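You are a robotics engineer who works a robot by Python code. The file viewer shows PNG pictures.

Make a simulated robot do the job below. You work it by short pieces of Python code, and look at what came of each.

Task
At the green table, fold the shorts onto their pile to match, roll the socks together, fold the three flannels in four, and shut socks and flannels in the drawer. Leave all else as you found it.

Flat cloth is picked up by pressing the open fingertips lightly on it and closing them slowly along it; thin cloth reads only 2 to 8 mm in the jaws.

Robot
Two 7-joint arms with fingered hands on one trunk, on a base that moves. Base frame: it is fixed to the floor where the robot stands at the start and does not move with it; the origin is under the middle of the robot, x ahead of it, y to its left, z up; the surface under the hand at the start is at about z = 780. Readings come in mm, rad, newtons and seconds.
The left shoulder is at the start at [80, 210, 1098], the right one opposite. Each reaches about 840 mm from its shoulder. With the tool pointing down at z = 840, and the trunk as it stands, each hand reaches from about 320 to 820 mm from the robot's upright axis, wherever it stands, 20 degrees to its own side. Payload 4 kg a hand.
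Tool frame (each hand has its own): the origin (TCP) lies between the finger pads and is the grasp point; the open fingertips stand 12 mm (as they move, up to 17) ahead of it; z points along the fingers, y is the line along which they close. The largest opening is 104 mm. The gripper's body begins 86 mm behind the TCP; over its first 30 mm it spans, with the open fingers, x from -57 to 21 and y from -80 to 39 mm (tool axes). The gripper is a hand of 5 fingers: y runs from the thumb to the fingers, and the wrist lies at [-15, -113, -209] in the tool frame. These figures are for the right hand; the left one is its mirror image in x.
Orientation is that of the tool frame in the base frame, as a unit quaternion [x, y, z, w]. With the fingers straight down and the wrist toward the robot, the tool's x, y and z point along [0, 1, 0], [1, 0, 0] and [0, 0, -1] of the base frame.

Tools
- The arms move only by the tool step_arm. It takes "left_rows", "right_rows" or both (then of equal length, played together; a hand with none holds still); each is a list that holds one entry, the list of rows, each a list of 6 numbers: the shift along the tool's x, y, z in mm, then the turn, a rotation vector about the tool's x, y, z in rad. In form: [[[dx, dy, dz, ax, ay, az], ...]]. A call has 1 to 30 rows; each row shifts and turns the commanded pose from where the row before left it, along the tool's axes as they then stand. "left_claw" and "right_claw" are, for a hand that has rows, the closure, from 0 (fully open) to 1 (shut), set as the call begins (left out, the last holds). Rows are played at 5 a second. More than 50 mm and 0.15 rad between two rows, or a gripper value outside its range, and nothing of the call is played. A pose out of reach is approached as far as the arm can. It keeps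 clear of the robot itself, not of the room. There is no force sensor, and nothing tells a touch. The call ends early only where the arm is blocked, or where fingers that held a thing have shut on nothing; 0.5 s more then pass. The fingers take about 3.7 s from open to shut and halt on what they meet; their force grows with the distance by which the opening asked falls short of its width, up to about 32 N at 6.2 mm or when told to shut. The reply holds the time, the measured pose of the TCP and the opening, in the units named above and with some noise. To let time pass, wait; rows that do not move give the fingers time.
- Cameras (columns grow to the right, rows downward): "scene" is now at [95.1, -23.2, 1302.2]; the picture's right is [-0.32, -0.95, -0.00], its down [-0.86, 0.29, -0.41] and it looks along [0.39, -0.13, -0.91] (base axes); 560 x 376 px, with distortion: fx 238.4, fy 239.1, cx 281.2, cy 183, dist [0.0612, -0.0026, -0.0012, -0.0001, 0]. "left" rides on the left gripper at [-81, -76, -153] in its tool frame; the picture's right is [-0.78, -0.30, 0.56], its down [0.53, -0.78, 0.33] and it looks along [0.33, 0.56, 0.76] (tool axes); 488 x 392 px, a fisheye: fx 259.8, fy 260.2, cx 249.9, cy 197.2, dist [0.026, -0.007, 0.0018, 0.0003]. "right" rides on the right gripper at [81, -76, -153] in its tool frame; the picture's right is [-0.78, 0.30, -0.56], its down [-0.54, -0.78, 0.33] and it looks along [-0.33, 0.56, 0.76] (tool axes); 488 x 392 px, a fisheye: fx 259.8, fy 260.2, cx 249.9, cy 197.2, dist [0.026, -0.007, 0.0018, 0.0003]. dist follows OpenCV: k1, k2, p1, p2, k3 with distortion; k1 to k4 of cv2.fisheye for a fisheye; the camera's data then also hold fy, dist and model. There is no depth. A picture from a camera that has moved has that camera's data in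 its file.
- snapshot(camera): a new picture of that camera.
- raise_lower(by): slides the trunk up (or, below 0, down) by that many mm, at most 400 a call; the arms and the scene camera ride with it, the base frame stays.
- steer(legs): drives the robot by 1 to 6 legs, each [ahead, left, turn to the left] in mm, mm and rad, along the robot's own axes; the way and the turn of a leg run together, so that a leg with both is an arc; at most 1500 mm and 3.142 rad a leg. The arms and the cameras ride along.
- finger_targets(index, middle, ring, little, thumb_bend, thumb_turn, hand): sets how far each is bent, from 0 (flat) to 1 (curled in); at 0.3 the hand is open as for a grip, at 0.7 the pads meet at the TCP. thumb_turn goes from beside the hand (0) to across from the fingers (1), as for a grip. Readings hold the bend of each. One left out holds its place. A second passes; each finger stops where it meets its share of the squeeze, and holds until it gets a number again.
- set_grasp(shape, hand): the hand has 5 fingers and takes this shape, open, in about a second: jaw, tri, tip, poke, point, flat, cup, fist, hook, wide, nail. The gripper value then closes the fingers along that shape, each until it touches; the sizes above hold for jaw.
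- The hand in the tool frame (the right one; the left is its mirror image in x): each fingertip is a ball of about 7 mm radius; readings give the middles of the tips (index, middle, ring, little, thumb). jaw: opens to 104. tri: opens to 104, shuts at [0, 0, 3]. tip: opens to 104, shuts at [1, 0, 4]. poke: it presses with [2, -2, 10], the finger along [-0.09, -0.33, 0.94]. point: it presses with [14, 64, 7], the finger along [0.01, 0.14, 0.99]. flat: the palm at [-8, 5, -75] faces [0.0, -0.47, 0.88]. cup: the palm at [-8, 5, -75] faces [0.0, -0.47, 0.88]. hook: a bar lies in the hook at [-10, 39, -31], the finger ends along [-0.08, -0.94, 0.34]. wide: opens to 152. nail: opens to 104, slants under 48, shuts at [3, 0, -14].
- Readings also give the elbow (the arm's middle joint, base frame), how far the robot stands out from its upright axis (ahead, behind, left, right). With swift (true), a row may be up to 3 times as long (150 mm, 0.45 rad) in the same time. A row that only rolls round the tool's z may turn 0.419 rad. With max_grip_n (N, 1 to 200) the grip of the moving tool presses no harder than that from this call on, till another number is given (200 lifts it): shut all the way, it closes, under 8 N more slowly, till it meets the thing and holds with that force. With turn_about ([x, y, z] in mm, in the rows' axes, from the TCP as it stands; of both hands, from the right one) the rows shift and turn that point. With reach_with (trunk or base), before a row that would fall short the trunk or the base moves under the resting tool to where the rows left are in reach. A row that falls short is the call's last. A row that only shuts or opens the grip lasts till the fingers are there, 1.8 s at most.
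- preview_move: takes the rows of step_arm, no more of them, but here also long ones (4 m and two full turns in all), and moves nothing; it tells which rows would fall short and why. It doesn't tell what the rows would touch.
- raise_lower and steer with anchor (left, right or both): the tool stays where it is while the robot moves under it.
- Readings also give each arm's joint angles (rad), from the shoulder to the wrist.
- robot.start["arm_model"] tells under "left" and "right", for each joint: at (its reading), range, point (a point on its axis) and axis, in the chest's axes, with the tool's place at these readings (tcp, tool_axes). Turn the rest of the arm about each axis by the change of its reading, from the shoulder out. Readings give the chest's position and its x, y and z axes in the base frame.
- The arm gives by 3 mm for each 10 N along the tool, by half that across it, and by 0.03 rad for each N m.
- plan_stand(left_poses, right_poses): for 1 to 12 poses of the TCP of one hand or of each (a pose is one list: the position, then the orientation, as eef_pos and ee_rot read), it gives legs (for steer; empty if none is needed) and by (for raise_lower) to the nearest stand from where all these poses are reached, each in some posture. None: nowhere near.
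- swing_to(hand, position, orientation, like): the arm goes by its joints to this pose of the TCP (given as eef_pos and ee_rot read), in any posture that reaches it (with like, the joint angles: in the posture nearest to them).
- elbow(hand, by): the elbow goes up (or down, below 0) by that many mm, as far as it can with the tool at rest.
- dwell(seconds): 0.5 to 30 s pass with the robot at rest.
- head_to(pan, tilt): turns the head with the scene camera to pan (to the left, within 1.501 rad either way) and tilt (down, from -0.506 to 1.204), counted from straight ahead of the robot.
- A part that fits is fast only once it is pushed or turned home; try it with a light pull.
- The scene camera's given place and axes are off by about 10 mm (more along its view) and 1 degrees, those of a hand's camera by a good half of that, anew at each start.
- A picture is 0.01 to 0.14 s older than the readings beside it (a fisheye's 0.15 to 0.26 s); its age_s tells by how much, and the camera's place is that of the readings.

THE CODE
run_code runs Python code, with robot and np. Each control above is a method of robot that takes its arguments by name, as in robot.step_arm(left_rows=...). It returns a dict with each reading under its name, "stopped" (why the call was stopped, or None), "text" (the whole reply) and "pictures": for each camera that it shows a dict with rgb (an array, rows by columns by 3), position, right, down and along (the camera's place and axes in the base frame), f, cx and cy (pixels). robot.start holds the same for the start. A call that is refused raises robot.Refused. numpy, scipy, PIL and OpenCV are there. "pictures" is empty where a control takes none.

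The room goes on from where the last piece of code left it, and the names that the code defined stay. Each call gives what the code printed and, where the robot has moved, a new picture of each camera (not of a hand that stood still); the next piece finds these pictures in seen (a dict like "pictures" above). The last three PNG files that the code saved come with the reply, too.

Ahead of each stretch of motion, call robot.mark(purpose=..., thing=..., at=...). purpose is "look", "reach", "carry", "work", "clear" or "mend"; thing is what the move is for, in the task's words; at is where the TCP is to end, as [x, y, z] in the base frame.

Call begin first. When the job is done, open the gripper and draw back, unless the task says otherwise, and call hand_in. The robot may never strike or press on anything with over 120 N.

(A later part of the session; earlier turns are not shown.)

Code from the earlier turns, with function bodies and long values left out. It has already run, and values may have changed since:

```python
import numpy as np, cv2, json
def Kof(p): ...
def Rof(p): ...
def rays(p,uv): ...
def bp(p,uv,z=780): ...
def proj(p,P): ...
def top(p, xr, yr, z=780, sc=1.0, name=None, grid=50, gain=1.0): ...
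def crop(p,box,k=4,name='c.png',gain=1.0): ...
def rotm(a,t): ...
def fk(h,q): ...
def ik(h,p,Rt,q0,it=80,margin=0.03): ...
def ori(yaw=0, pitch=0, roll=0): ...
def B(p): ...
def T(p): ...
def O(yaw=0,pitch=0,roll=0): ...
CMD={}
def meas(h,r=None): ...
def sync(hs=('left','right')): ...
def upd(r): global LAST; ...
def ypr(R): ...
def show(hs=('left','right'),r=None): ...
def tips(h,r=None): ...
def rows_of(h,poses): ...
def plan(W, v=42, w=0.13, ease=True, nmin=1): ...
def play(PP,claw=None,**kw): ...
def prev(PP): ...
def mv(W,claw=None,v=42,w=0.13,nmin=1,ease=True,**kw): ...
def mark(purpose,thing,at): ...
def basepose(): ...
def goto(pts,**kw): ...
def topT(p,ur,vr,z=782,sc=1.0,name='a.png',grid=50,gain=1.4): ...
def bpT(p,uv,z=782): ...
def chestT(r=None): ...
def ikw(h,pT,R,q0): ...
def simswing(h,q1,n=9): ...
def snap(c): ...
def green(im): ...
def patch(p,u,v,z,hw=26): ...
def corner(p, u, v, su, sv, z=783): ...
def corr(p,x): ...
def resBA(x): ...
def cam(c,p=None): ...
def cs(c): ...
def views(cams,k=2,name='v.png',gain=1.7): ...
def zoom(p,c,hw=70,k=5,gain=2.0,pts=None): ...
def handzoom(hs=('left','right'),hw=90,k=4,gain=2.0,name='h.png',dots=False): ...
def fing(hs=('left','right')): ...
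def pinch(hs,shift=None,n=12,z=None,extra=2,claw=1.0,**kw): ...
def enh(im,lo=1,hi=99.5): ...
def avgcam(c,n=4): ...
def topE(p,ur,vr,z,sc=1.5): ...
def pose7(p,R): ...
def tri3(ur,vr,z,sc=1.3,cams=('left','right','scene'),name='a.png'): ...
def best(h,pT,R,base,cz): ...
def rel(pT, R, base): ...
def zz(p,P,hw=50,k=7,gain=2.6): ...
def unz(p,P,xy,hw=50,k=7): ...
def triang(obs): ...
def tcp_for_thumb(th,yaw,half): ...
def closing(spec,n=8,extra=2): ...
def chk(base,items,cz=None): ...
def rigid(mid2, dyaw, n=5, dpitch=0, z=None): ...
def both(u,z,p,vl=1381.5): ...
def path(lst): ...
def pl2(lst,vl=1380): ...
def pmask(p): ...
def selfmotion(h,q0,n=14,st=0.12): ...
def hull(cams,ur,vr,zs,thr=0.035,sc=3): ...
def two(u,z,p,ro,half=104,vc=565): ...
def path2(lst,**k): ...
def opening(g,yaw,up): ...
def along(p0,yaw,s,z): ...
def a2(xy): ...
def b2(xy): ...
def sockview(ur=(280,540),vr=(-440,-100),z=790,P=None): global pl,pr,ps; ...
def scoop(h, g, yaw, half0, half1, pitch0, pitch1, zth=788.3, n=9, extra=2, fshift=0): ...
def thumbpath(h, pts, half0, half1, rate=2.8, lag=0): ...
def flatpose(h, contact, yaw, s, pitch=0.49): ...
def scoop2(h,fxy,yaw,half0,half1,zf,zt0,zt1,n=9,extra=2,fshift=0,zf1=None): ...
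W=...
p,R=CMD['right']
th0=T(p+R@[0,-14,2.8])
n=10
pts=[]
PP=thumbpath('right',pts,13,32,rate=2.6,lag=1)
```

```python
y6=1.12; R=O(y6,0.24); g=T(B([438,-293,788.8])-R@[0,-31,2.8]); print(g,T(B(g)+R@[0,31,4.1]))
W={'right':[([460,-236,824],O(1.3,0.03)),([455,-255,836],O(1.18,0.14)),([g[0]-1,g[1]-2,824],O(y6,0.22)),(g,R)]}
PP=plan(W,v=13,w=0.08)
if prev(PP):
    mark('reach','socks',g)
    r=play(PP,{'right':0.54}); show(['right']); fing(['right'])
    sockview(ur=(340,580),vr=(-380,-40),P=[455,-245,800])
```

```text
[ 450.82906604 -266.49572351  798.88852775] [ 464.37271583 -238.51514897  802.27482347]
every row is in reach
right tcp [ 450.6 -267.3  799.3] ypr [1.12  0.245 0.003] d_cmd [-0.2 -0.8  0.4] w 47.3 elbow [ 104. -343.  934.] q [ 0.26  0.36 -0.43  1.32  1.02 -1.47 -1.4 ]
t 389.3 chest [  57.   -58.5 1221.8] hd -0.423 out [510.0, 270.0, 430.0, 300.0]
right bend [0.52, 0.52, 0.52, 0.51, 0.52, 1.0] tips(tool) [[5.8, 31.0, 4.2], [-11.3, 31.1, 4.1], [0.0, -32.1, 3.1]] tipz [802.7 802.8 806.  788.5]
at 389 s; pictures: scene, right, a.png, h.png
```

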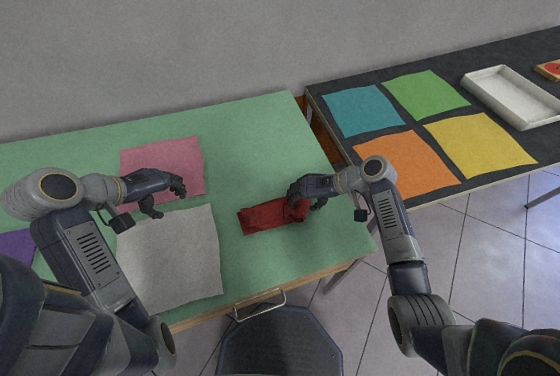

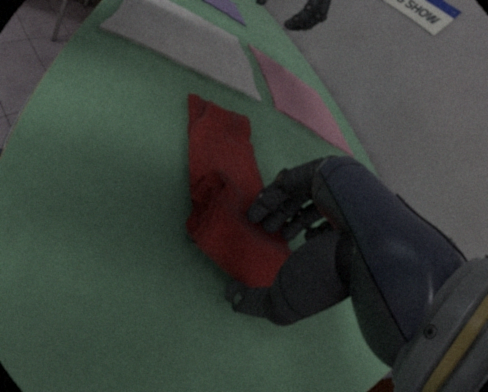

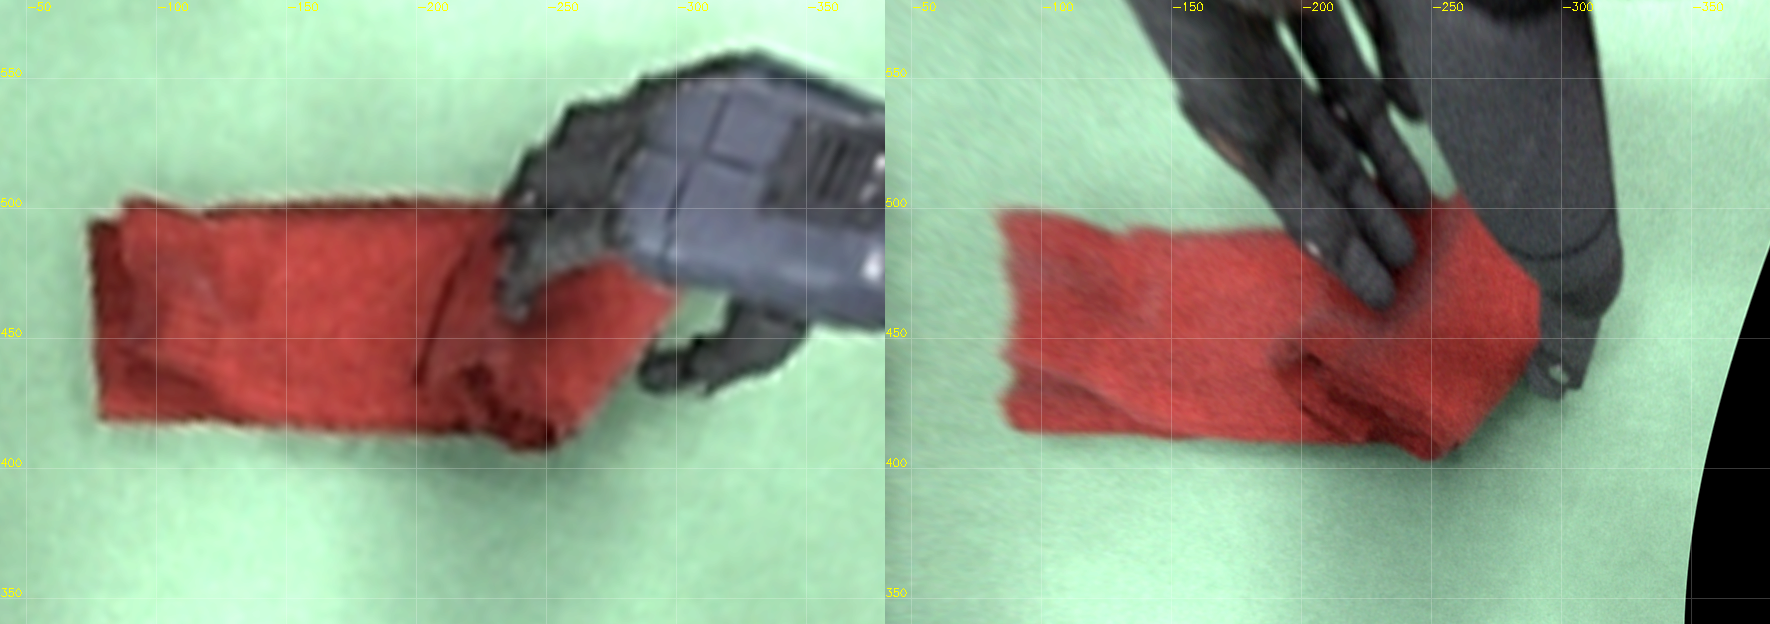

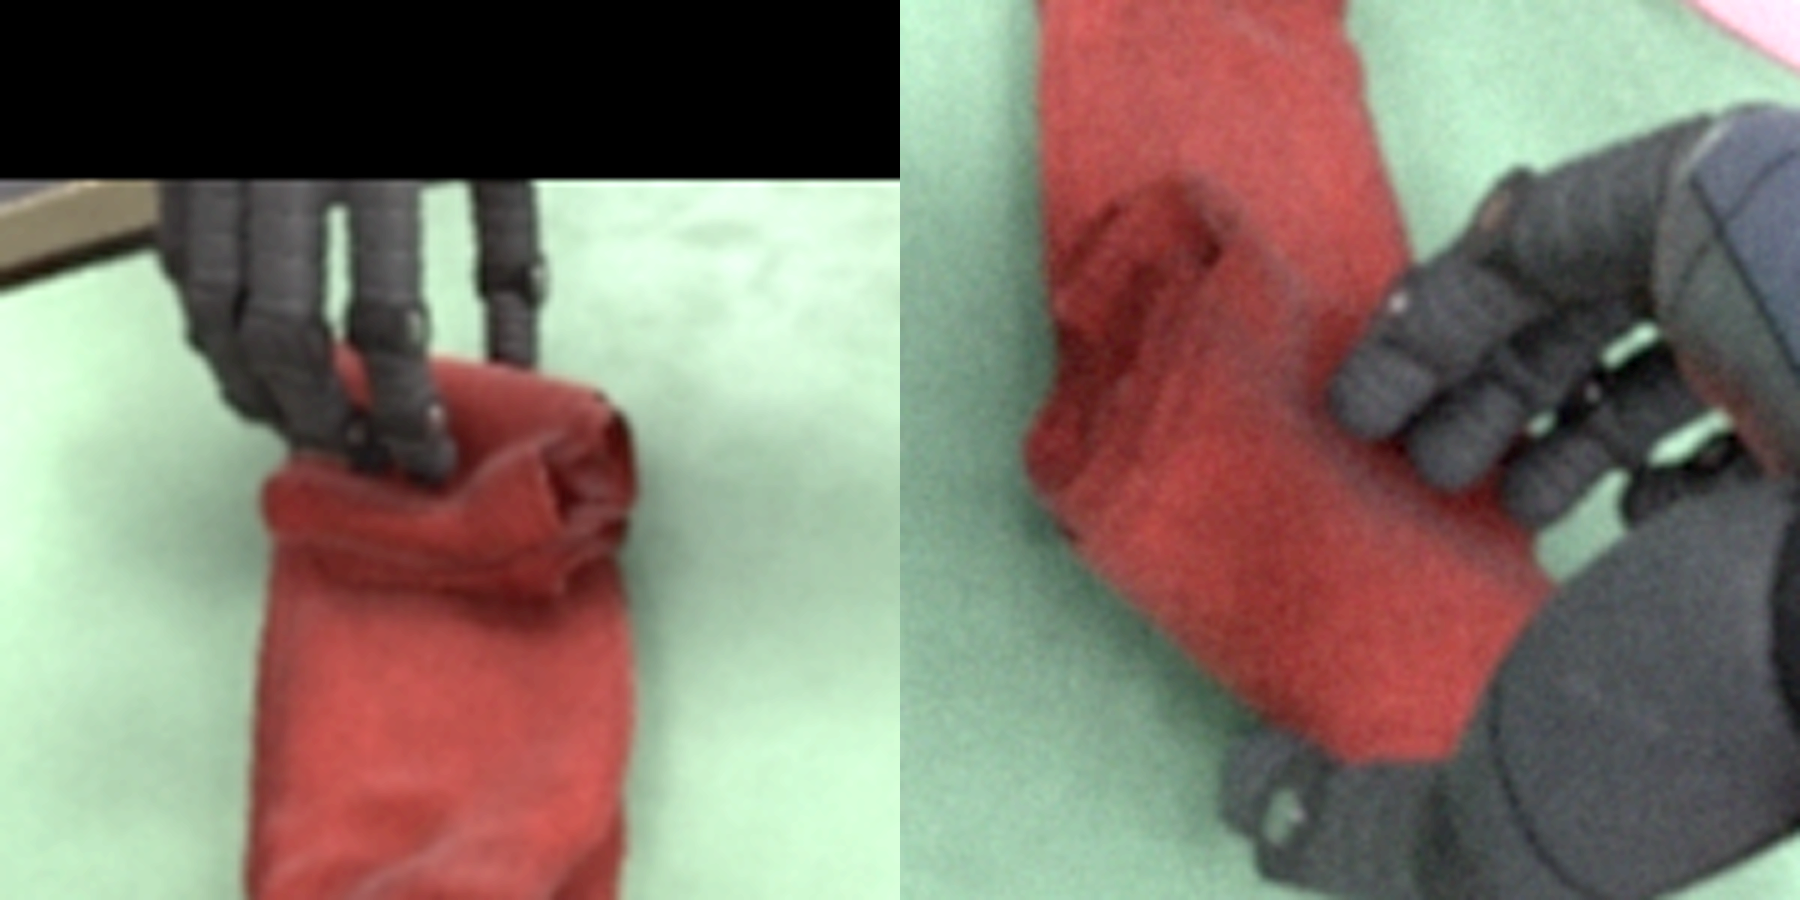

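```python
p,R=CMD['right']; fxy=T(p+R@[0,31,4.1])[:2]
PP=scoop2('right',fxy,y6,31,12,800.5,788.5,792,n=7,extra=2,fshift=-2)
if prev(PP):
    mark('work','socks',T(PP['right'][-1][0]))
    r=play(PP,{'right':0.97}); show(['right']); fing(['right'])
    W={'right':[([458,-249,816],O(1.2,0.1)),([459,-232,836],O(1.35,-0.25)),([460,-205,842],O(1.5,-0.55))]}
    PP=plan(W,v=13,w=0.12)
    if prev(PP):
        r=play(PP); show(['right']); fing(['right'])
    sockview(ur=(340,580),vr=(-340,0),P=[455,-205,810])
```

```text
every row is in reach
right tcp [ 458.2 -253.2  799.9] ypr [1.118 0.428 0.003] d_cmd [ 0.2 -1.5  0.6] w 4.7 elbow [ 102. -340.  933.] q [ 0.25  0.34 -0.38  1.23  1.2  -1.44 -1.53]
t 391.6 chest [  56.8  -58.4 1221.7] hd -0.423 out [510.0, 270.0, 430.0, 290.0]
right bend [0.67, 0.68, 0.7, 0.71, 0.67, 1.0] tips(tool) [[4.4, 10.4, 4.1], [-9.8, 9.8, 3.7], [-1.4, -11.6, 3.5]] tipz [800.5 800.6 801.8 791.9]
every row is in reach
right tcp [ 460.3 -205.3  842.2] ypr [ 1.503e+00 -5.460e-01 -1.000e-03] d_cmd [ 0.3 -0.3  0.2] w 0.8 elbow [ 229. -347.  995.] q [-0.16  0.76 -0.81  1.25  0.62 -1.74 -0.96]
t 394.4 chest [  57.8  -57.8 1221.5] hd -0.423 out [490.0, 270.0, 430.0, 280.0]
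right bend [0.66, 0.69, 0.71, 0.72, 0.69, 1.0] tips(tool) [[6.0, 7.9, 5.6], [-11.1, 8.7, 3.9], [-1.0, -15.1, 3.7]] tipz [833.3 834.4 841.5 846.9]
at 395 s; pictures: scene, right, a.png, h.png
```

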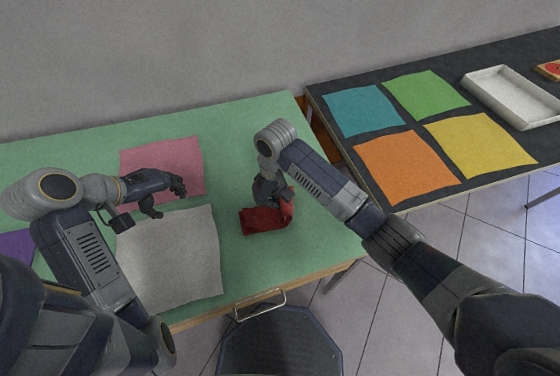

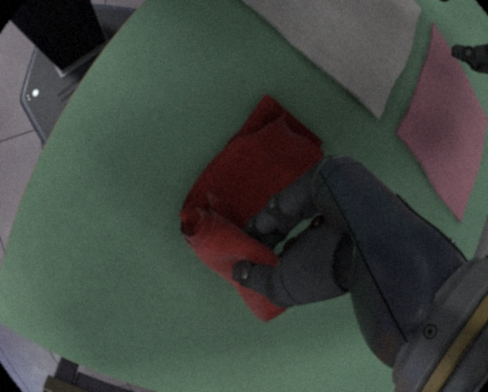

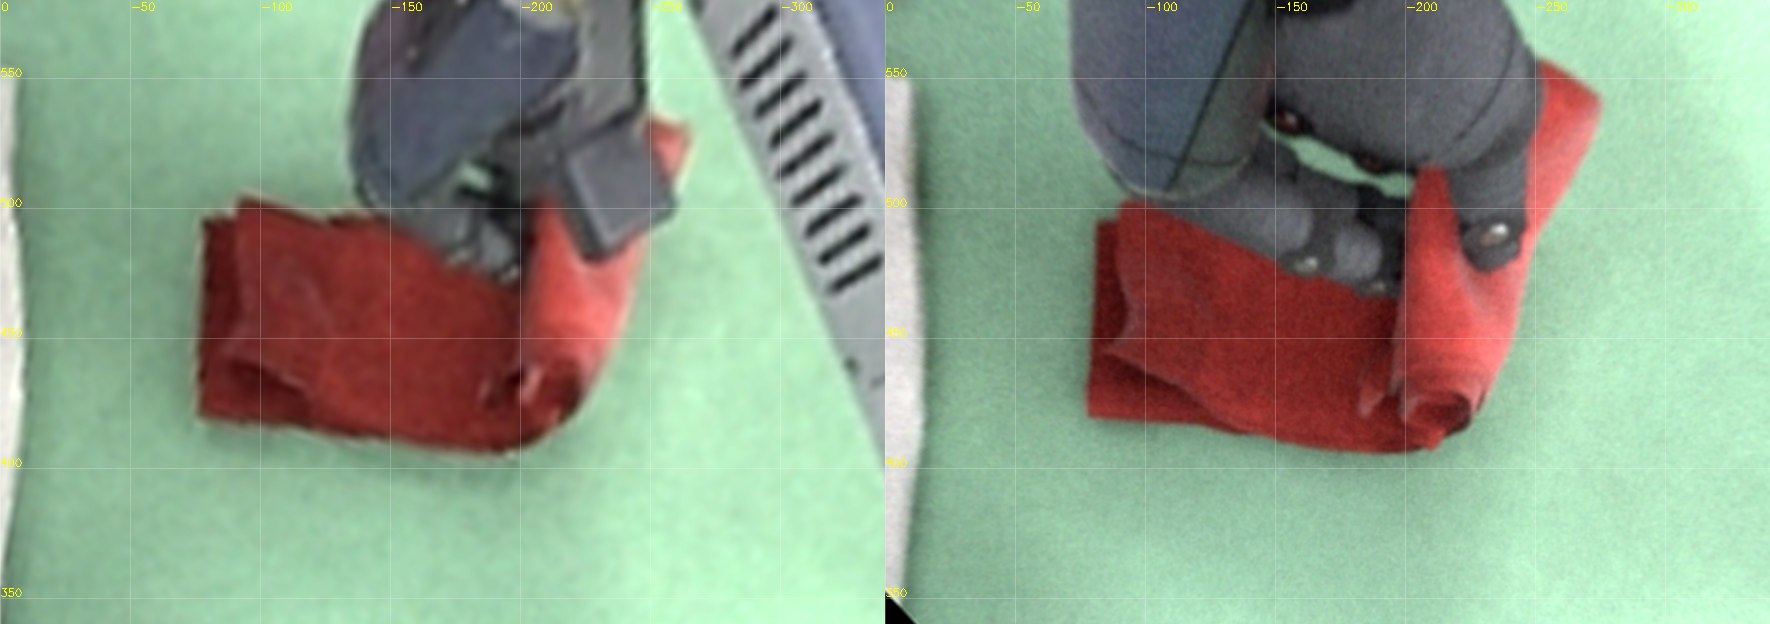

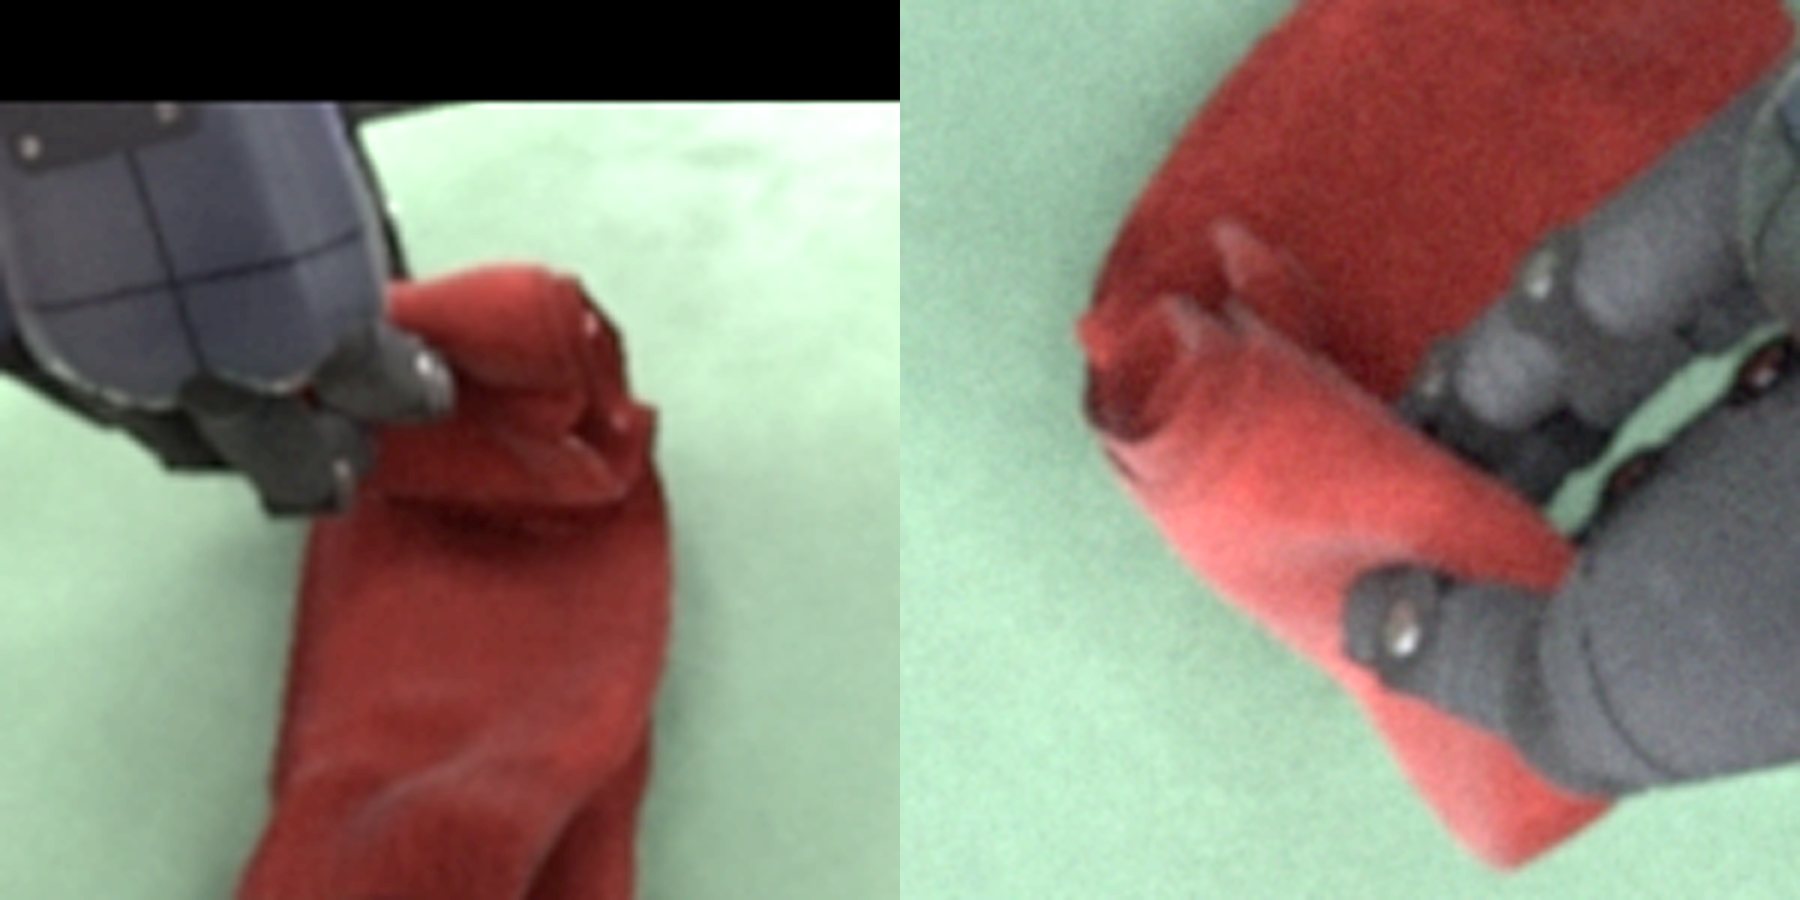

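```python
W={'right':[([460,-180,838],O(1.58,-0.72)),([459,-160,822],O(1.62,-0.78))]}
PP=plan(W,v=11,w=0.1)
if prev(PP):
    mark('work','socks',T(PP['right'][-1][0]))
    r=play(PP); show(['right']); fing(['right'])
    sockview(ur=(340,580),vr=(-340,0),P=[455,-175,805])
```

```text
every row is in reach
right tcp [ 459.2 -160.1  821.8] ypr [ 1.622 -0.775  0.004] d_cmd [ 0.2 -0.1 -0.2] w 0.8 elbow [ 256. -303. 1013.] q [-0.4   0.84 -0.91  1.06  0.53 -1.73 -0.89]
t 396.3 chest [  57.8  -57.6 1221.5] hd -0.423 out [450.0, 270.0, 430.0, 290.0]
right bend [0.66, 0.69, 0.71, 0.72, 0.69, 1.0] tips(tool) [[6.0, 7.9, 5.6], [-11.1, 8.7, 3.9], [-1.0, -15.1, 3.7]] tipz [812.3 812.9 820.6 829.7]
at 396 s; pictures: scene, right, a.png, h.png
```

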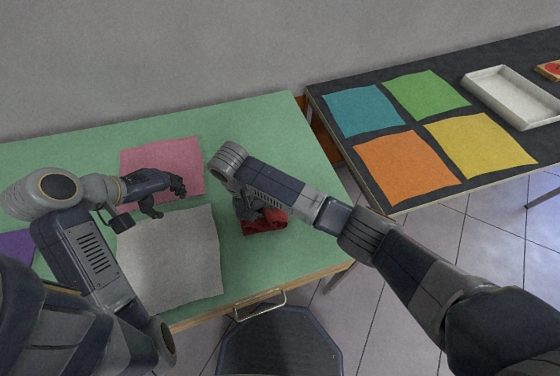

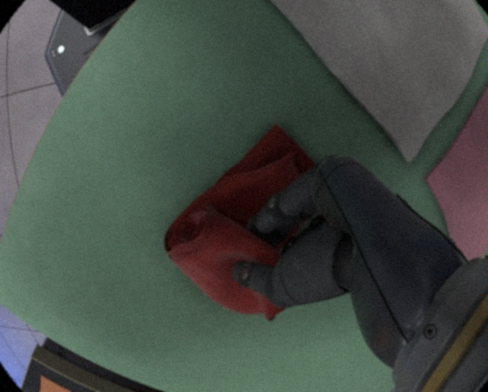

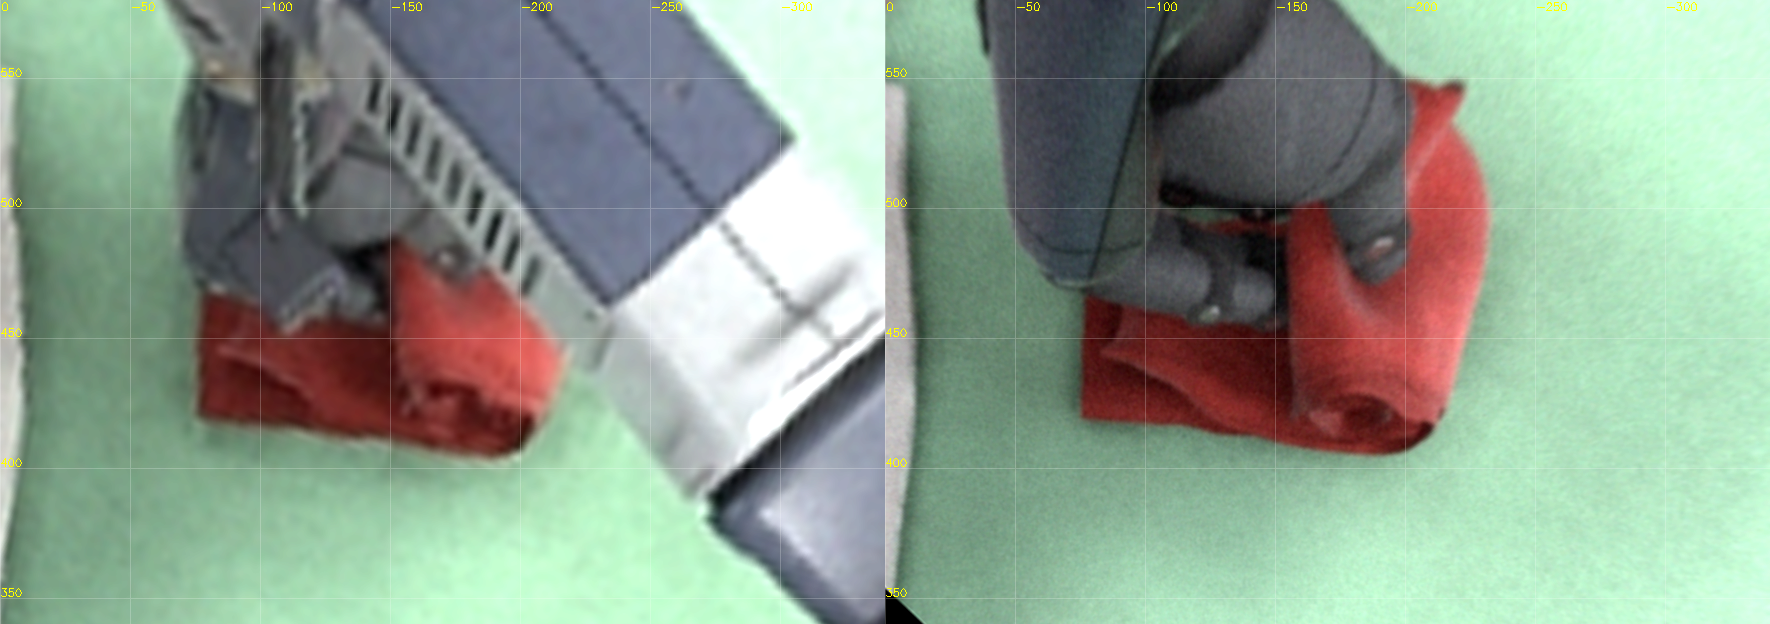

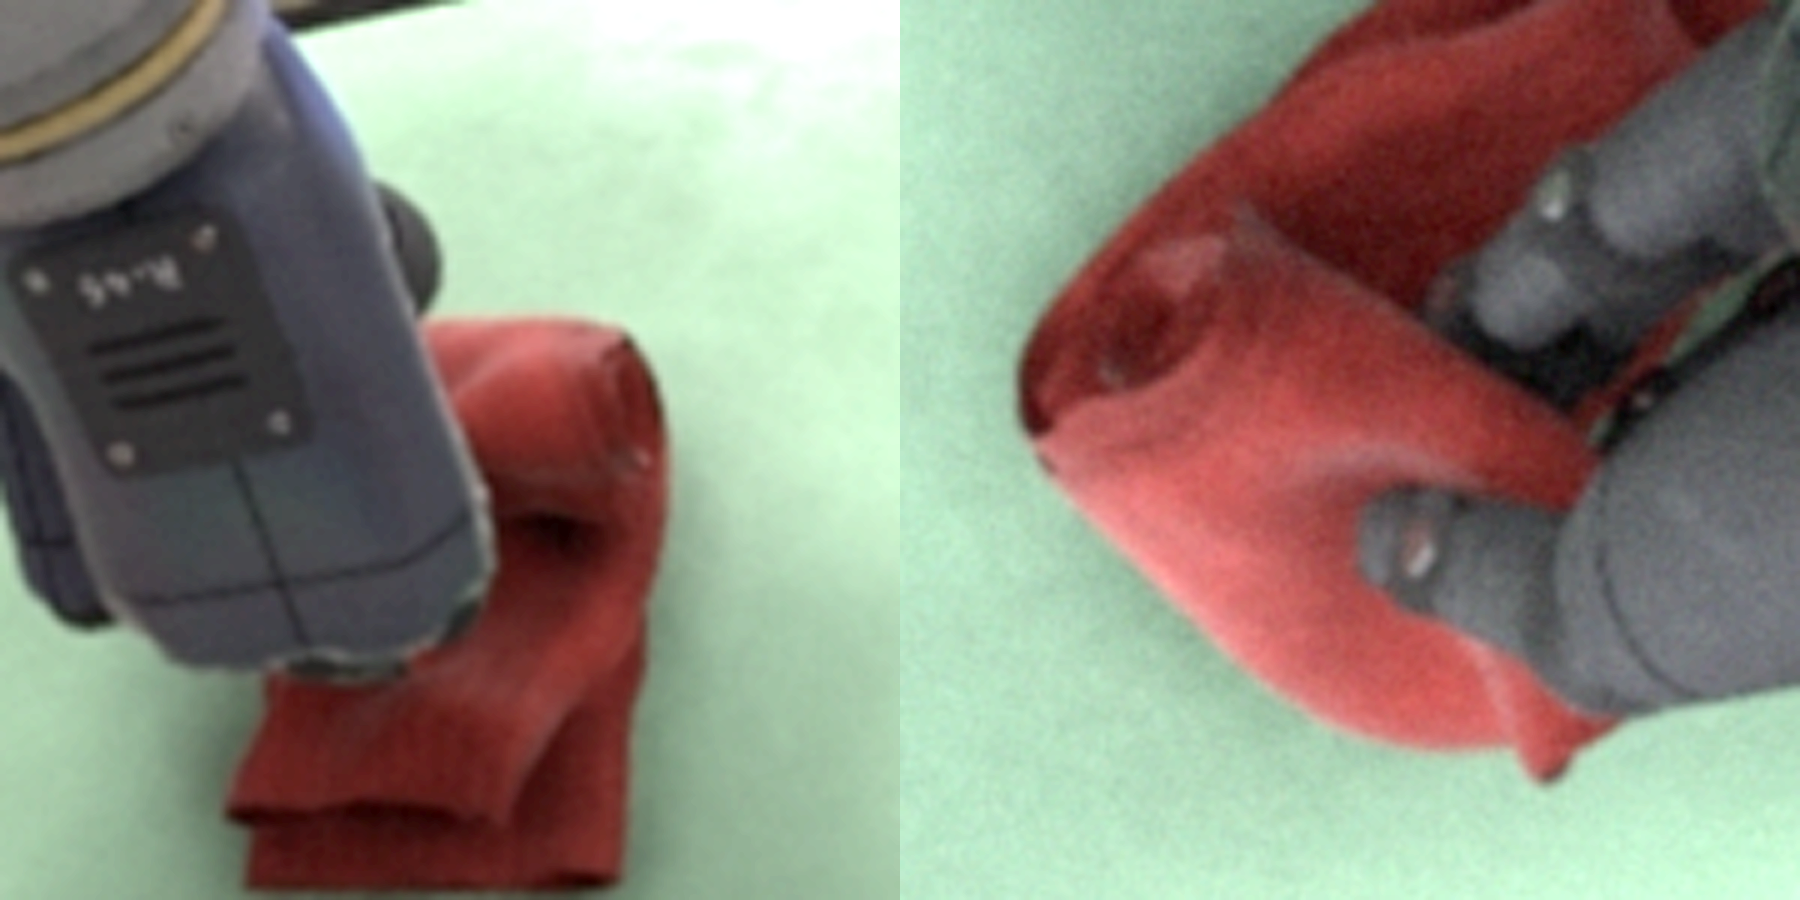

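```python
p,R=CMD['right']; th0=T(p+R@[0,-15,2.8]); print(th0)
n=10; pts=[]
for i in range(n):
    s=(i+1)/n; e=s*s*(3-2*s)*0.5+0.5*s
    pts.append((np.array(along(th0,1.6,17*e,np.interp(e,[0,0.4,1],[th0[2],827,816]))),1.62-0.04*e,np.interp(e,[0,0.3,1],[-0.78,-0.52,-0.08])))
PP=thumbpath('right',pts,14,32,rate=2.6,lag=1)
print([int(T(p+R@[0,min(32,14+2.6*i),4])[2]) for i,(p,R) in enumerate(PP['right'])])
if prev(PP):
    mark('work','socks',T(PP['right'][-1][0]))
    r=play(PP,{'right':0.52}); show(['right']); fing(['right'])
    sockview(ur=(340,580),vr=(-320,20),P=[455,-165,800])
```

```text
[ 459.62133359 -172.61759641  830.55863338]
[810, 808, 806, 806, 805, 804, 805, 806, 808, 809]
every row is in reach
right tcp [ 459.1 -123.7  816.6] ypr [ 1.581e+00 -7.600e-02  1.000e-03] d_cmd [ 0.3 -0.2  0.4] w 49.1 elbow [ 202. -333.  972.] q [-0.19  0.64 -0.65  1.19  0.9  -1.51 -1.19]
t 398.6 chest [  57.6  -58.2 1221.5] hd -0.423 out [510.0, 270.0, 430.0, 280.0]
right bend [0.5, 0.51, 0.51, 0.51, 0.51, 1.0] tips(tool) [[4.9, 31.4, 4.3], [-11.3, 31.7, 4.5], [0.3, -33.0, 3.3]] tipz [809.9 809.7 814.1 815.8]
at 399 s; pictures: scene, right, a.png, h.png
```

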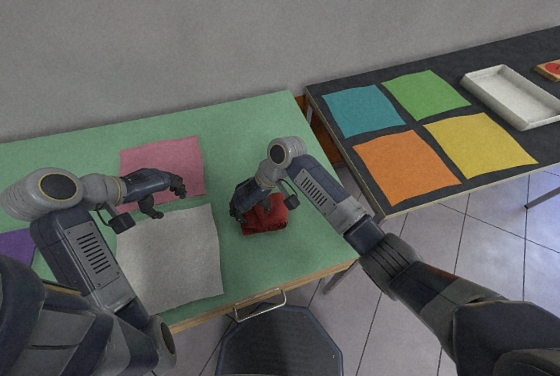

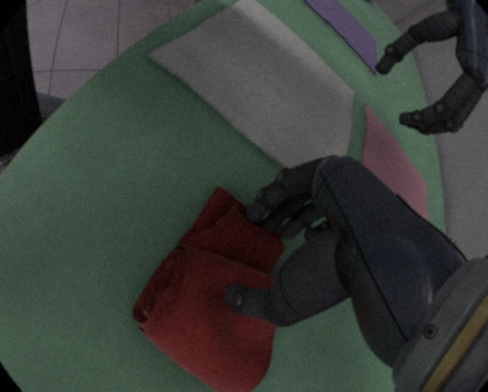

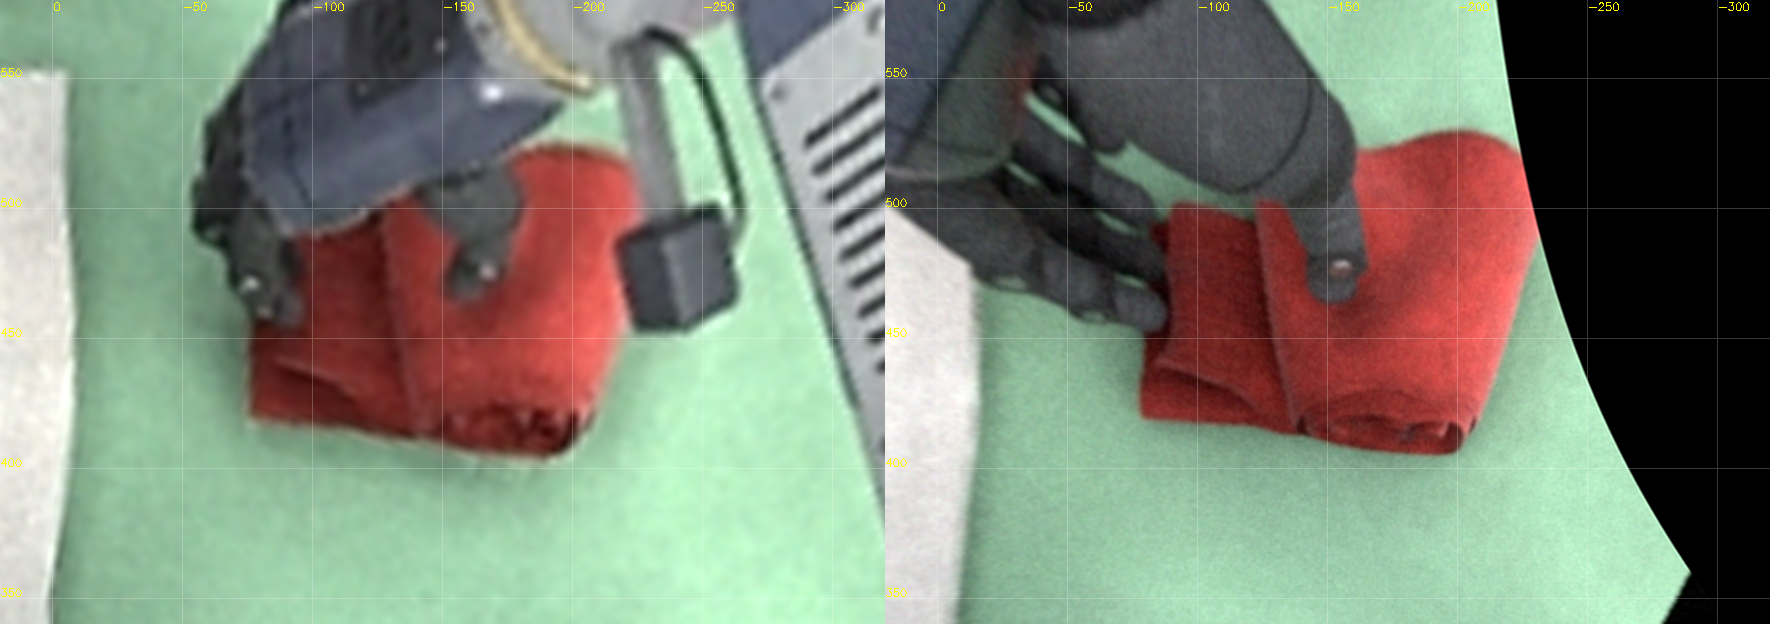

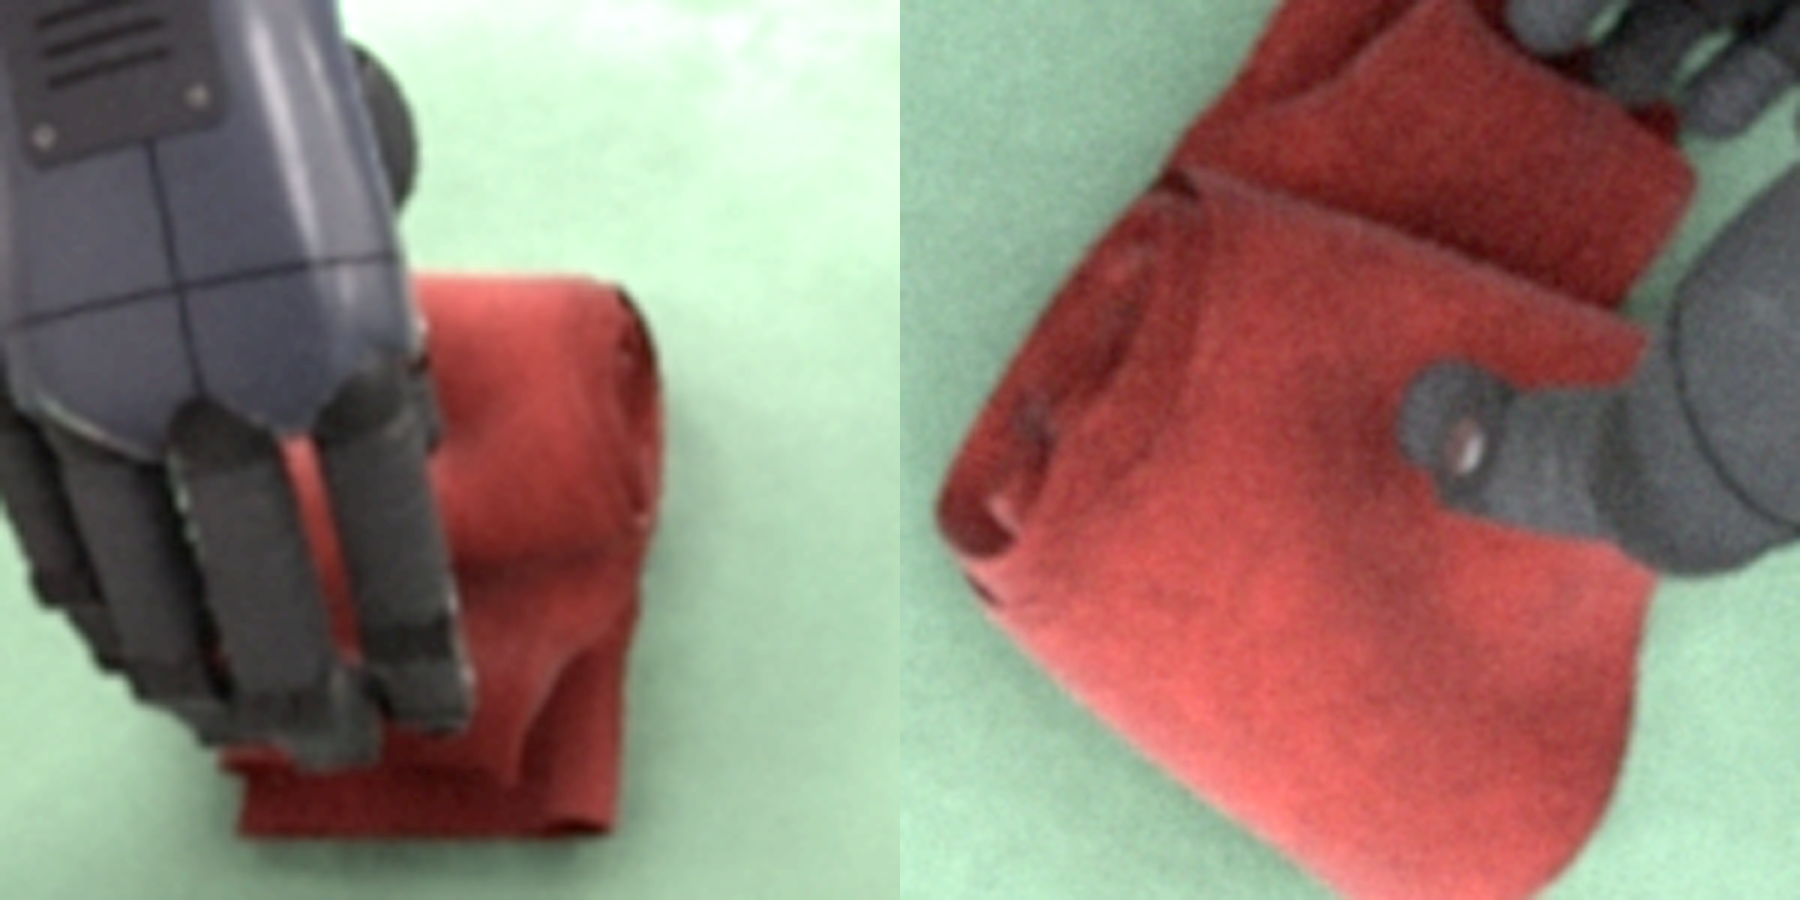

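```python
y7=1.42; R=O(y7,0.26); g=T(B([455,-231,788.8])-R@[0,-31,2.8]); print(g,T(B(g)+R@[0,31,4.1]))
W={'right':[([459,-126,831],O(1.57,-0.03)),([459,-165,846],O(1.5,0.12)),([g[0],g[1]-2,833],O(y7,0.23)),(g,R)]}
PP=plan(W,v=16,w=0.08)
if prev(PP):
    mark('reach','socks',g)
    r=play(PP,{'right':0.54}); show(['right']); fing(['right'])
    sockview(ur=(340,580),vr=(-320,20),P=[455,-175,800])
```

```text
[ 459.39233192 -202.09353897  799.47538905] [ 464.05114215 -171.43335228  803.48268725]
every row is in reach
right tcp [ 459.2 -203.   800. ] ypr [1.424 0.266 0.003] d_cmd [-0.2 -0.9  0.5] w 48.1 elbow [ 150. -350.  949.] q [ 0.06  0.5  -0.46  1.13  1.12 -1.52 -1.52]
t 401.5 chest [  57.   -58.4 1221.6] hd -0.423 out [540.0, 270.0, 430.0, 290.0]
right bend [0.51, 0.52, 0.52, 0.52, 0.51, 1.0] tips(tool) [[5.7, 30.8, 4.1], [-11.2, 31.0, 3.7], [-1.2, -32.6, 2.8]] tipz [804.2 804.6 807.9 788.7]
at 401 s; pictures: scene, right, a.png, h.png
```

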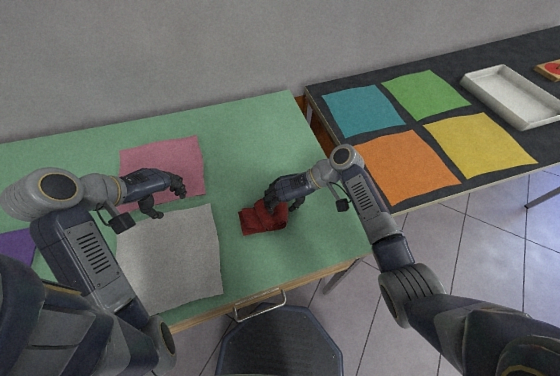

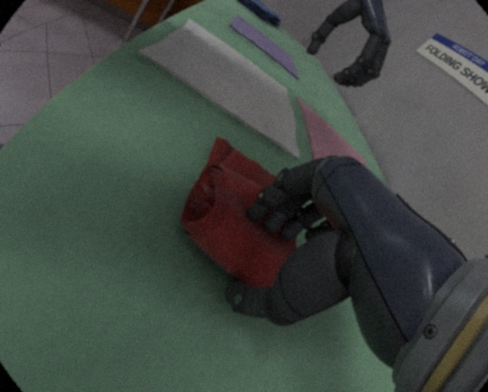

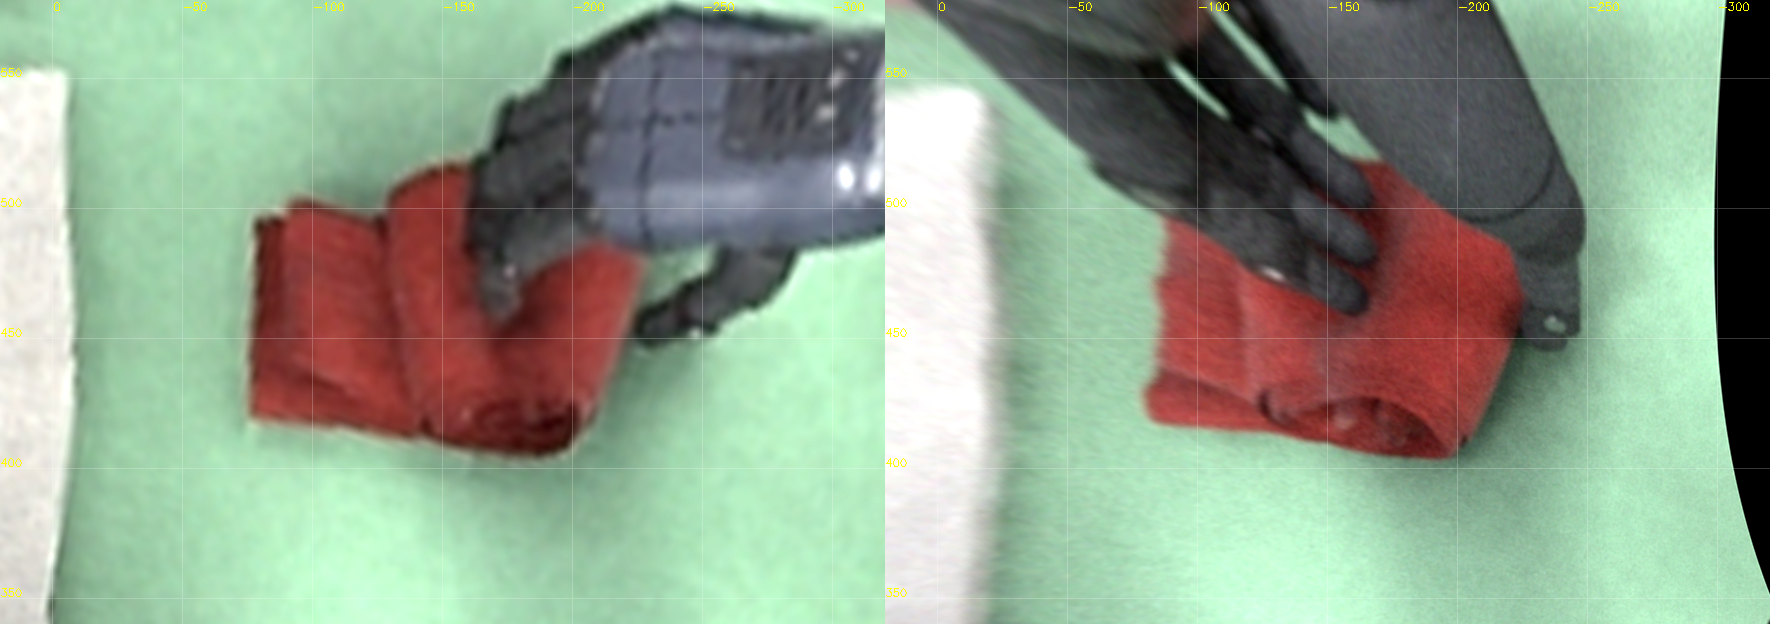

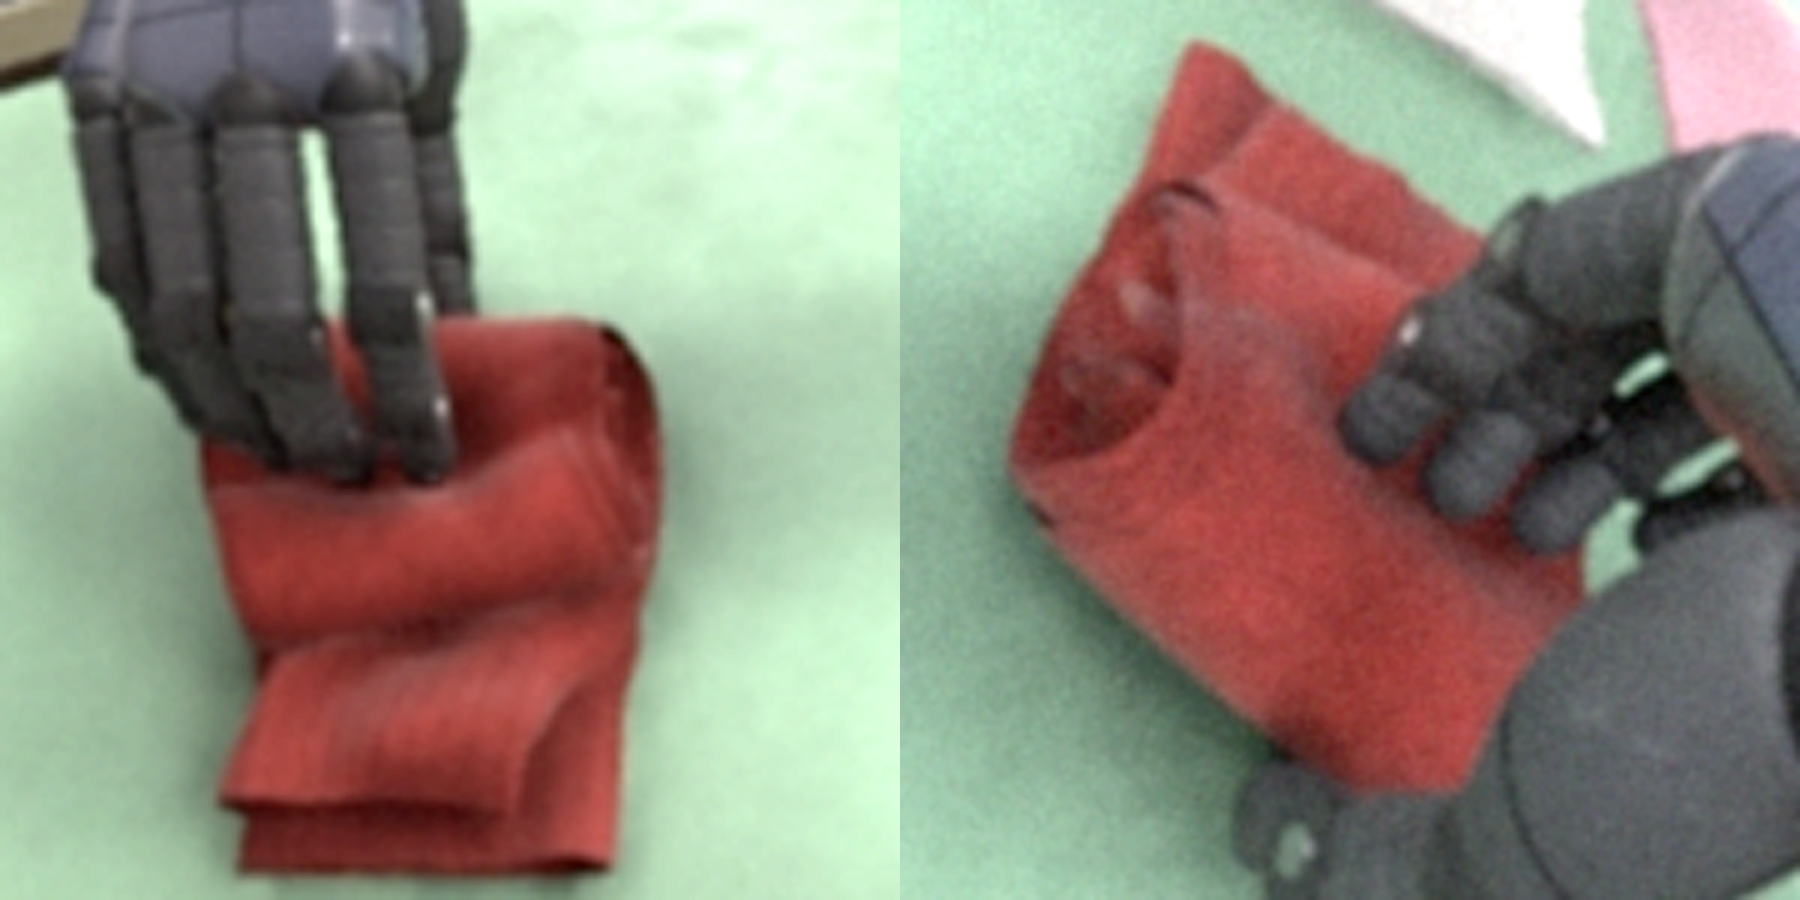

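```python
p,R=CMD['right']; fxy=T(p+R@[0,31,4.1])[:2]
PP=scoop2('right',fxy,y7,31,13,802.5,788.5,792.5,n=7,extra=2,fshift=-4)
if prev(PP):
    mark('work','socks',T(PP['right'][-1][0]))
    r=play(PP,{'right':0.97}); show(['right']); fing(['right'])
    W={'right':[([461,-198,818],O(1.46,0.15)),([461,-210,840],O(1.52,-0.2)),([461,-206,846],O(1.58,-0.55))]}
    PP=plan(W,v=13,w=0.12)
    if prev(PP):
        r=play(PP); show(['right']); fing(['right'])
    sockview(ur=(340,580),vr=(-340,0),P=[455,-200,810])
```

```text
every row is in reach
right tcp [ 461.2 -189.6  801.4] ypr [1.42e+00 4.55e-01 1.00e-03] d_cmd [-0.2 -0.9  0.9] w 5.2 elbow [ 148. -346.  947.] q [ 0.05  0.48 -0.4   1.03  1.28 -1.52 -1.65]
t 403.8 chest [  56.8  -58.5 1221.5] hd -0.423 out [540.0, 270.0, 430.0, 290.0]
right bend [0.67, 0.68, 0.7, 0.71, 0.66, 1.0] tips(tool) [[3.8, 9.5, 3.9], [-10.9, 9.9, 2.3], [-0.8, -11.3, 2.4]] tipz [802.1 803.7 803.4 794.3]
every row is in reach
right tcp [ 461.4 -206.9  846.2] ypr [ 1.578e+00 -5.450e-01 -1.000e-03] d_cmd [ 0.4 -0.9  0.2] w 0.3 elbow [ 229. -347.  997.] q [-0.16  0.77 -0.8   1.26  0.63 -1.76 -1.04]
t 406.8 chest [  57.8  -57.8 1222.2] hd -0.423 out [490.0, 270.0, 430.0, 280.0]
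right bend [0.66, 0.69, 0.71, 0.72, 0.7, 1.0] tips(tool) [[5.6, 9.2, 5.0], [-10.0, 8.1, 4.0], [0.4, -15.9, 3.9]] tipz [837.1 838.6 844.5 851.1]
at 407 s; pictures: scene, right, a.png, h.png
```

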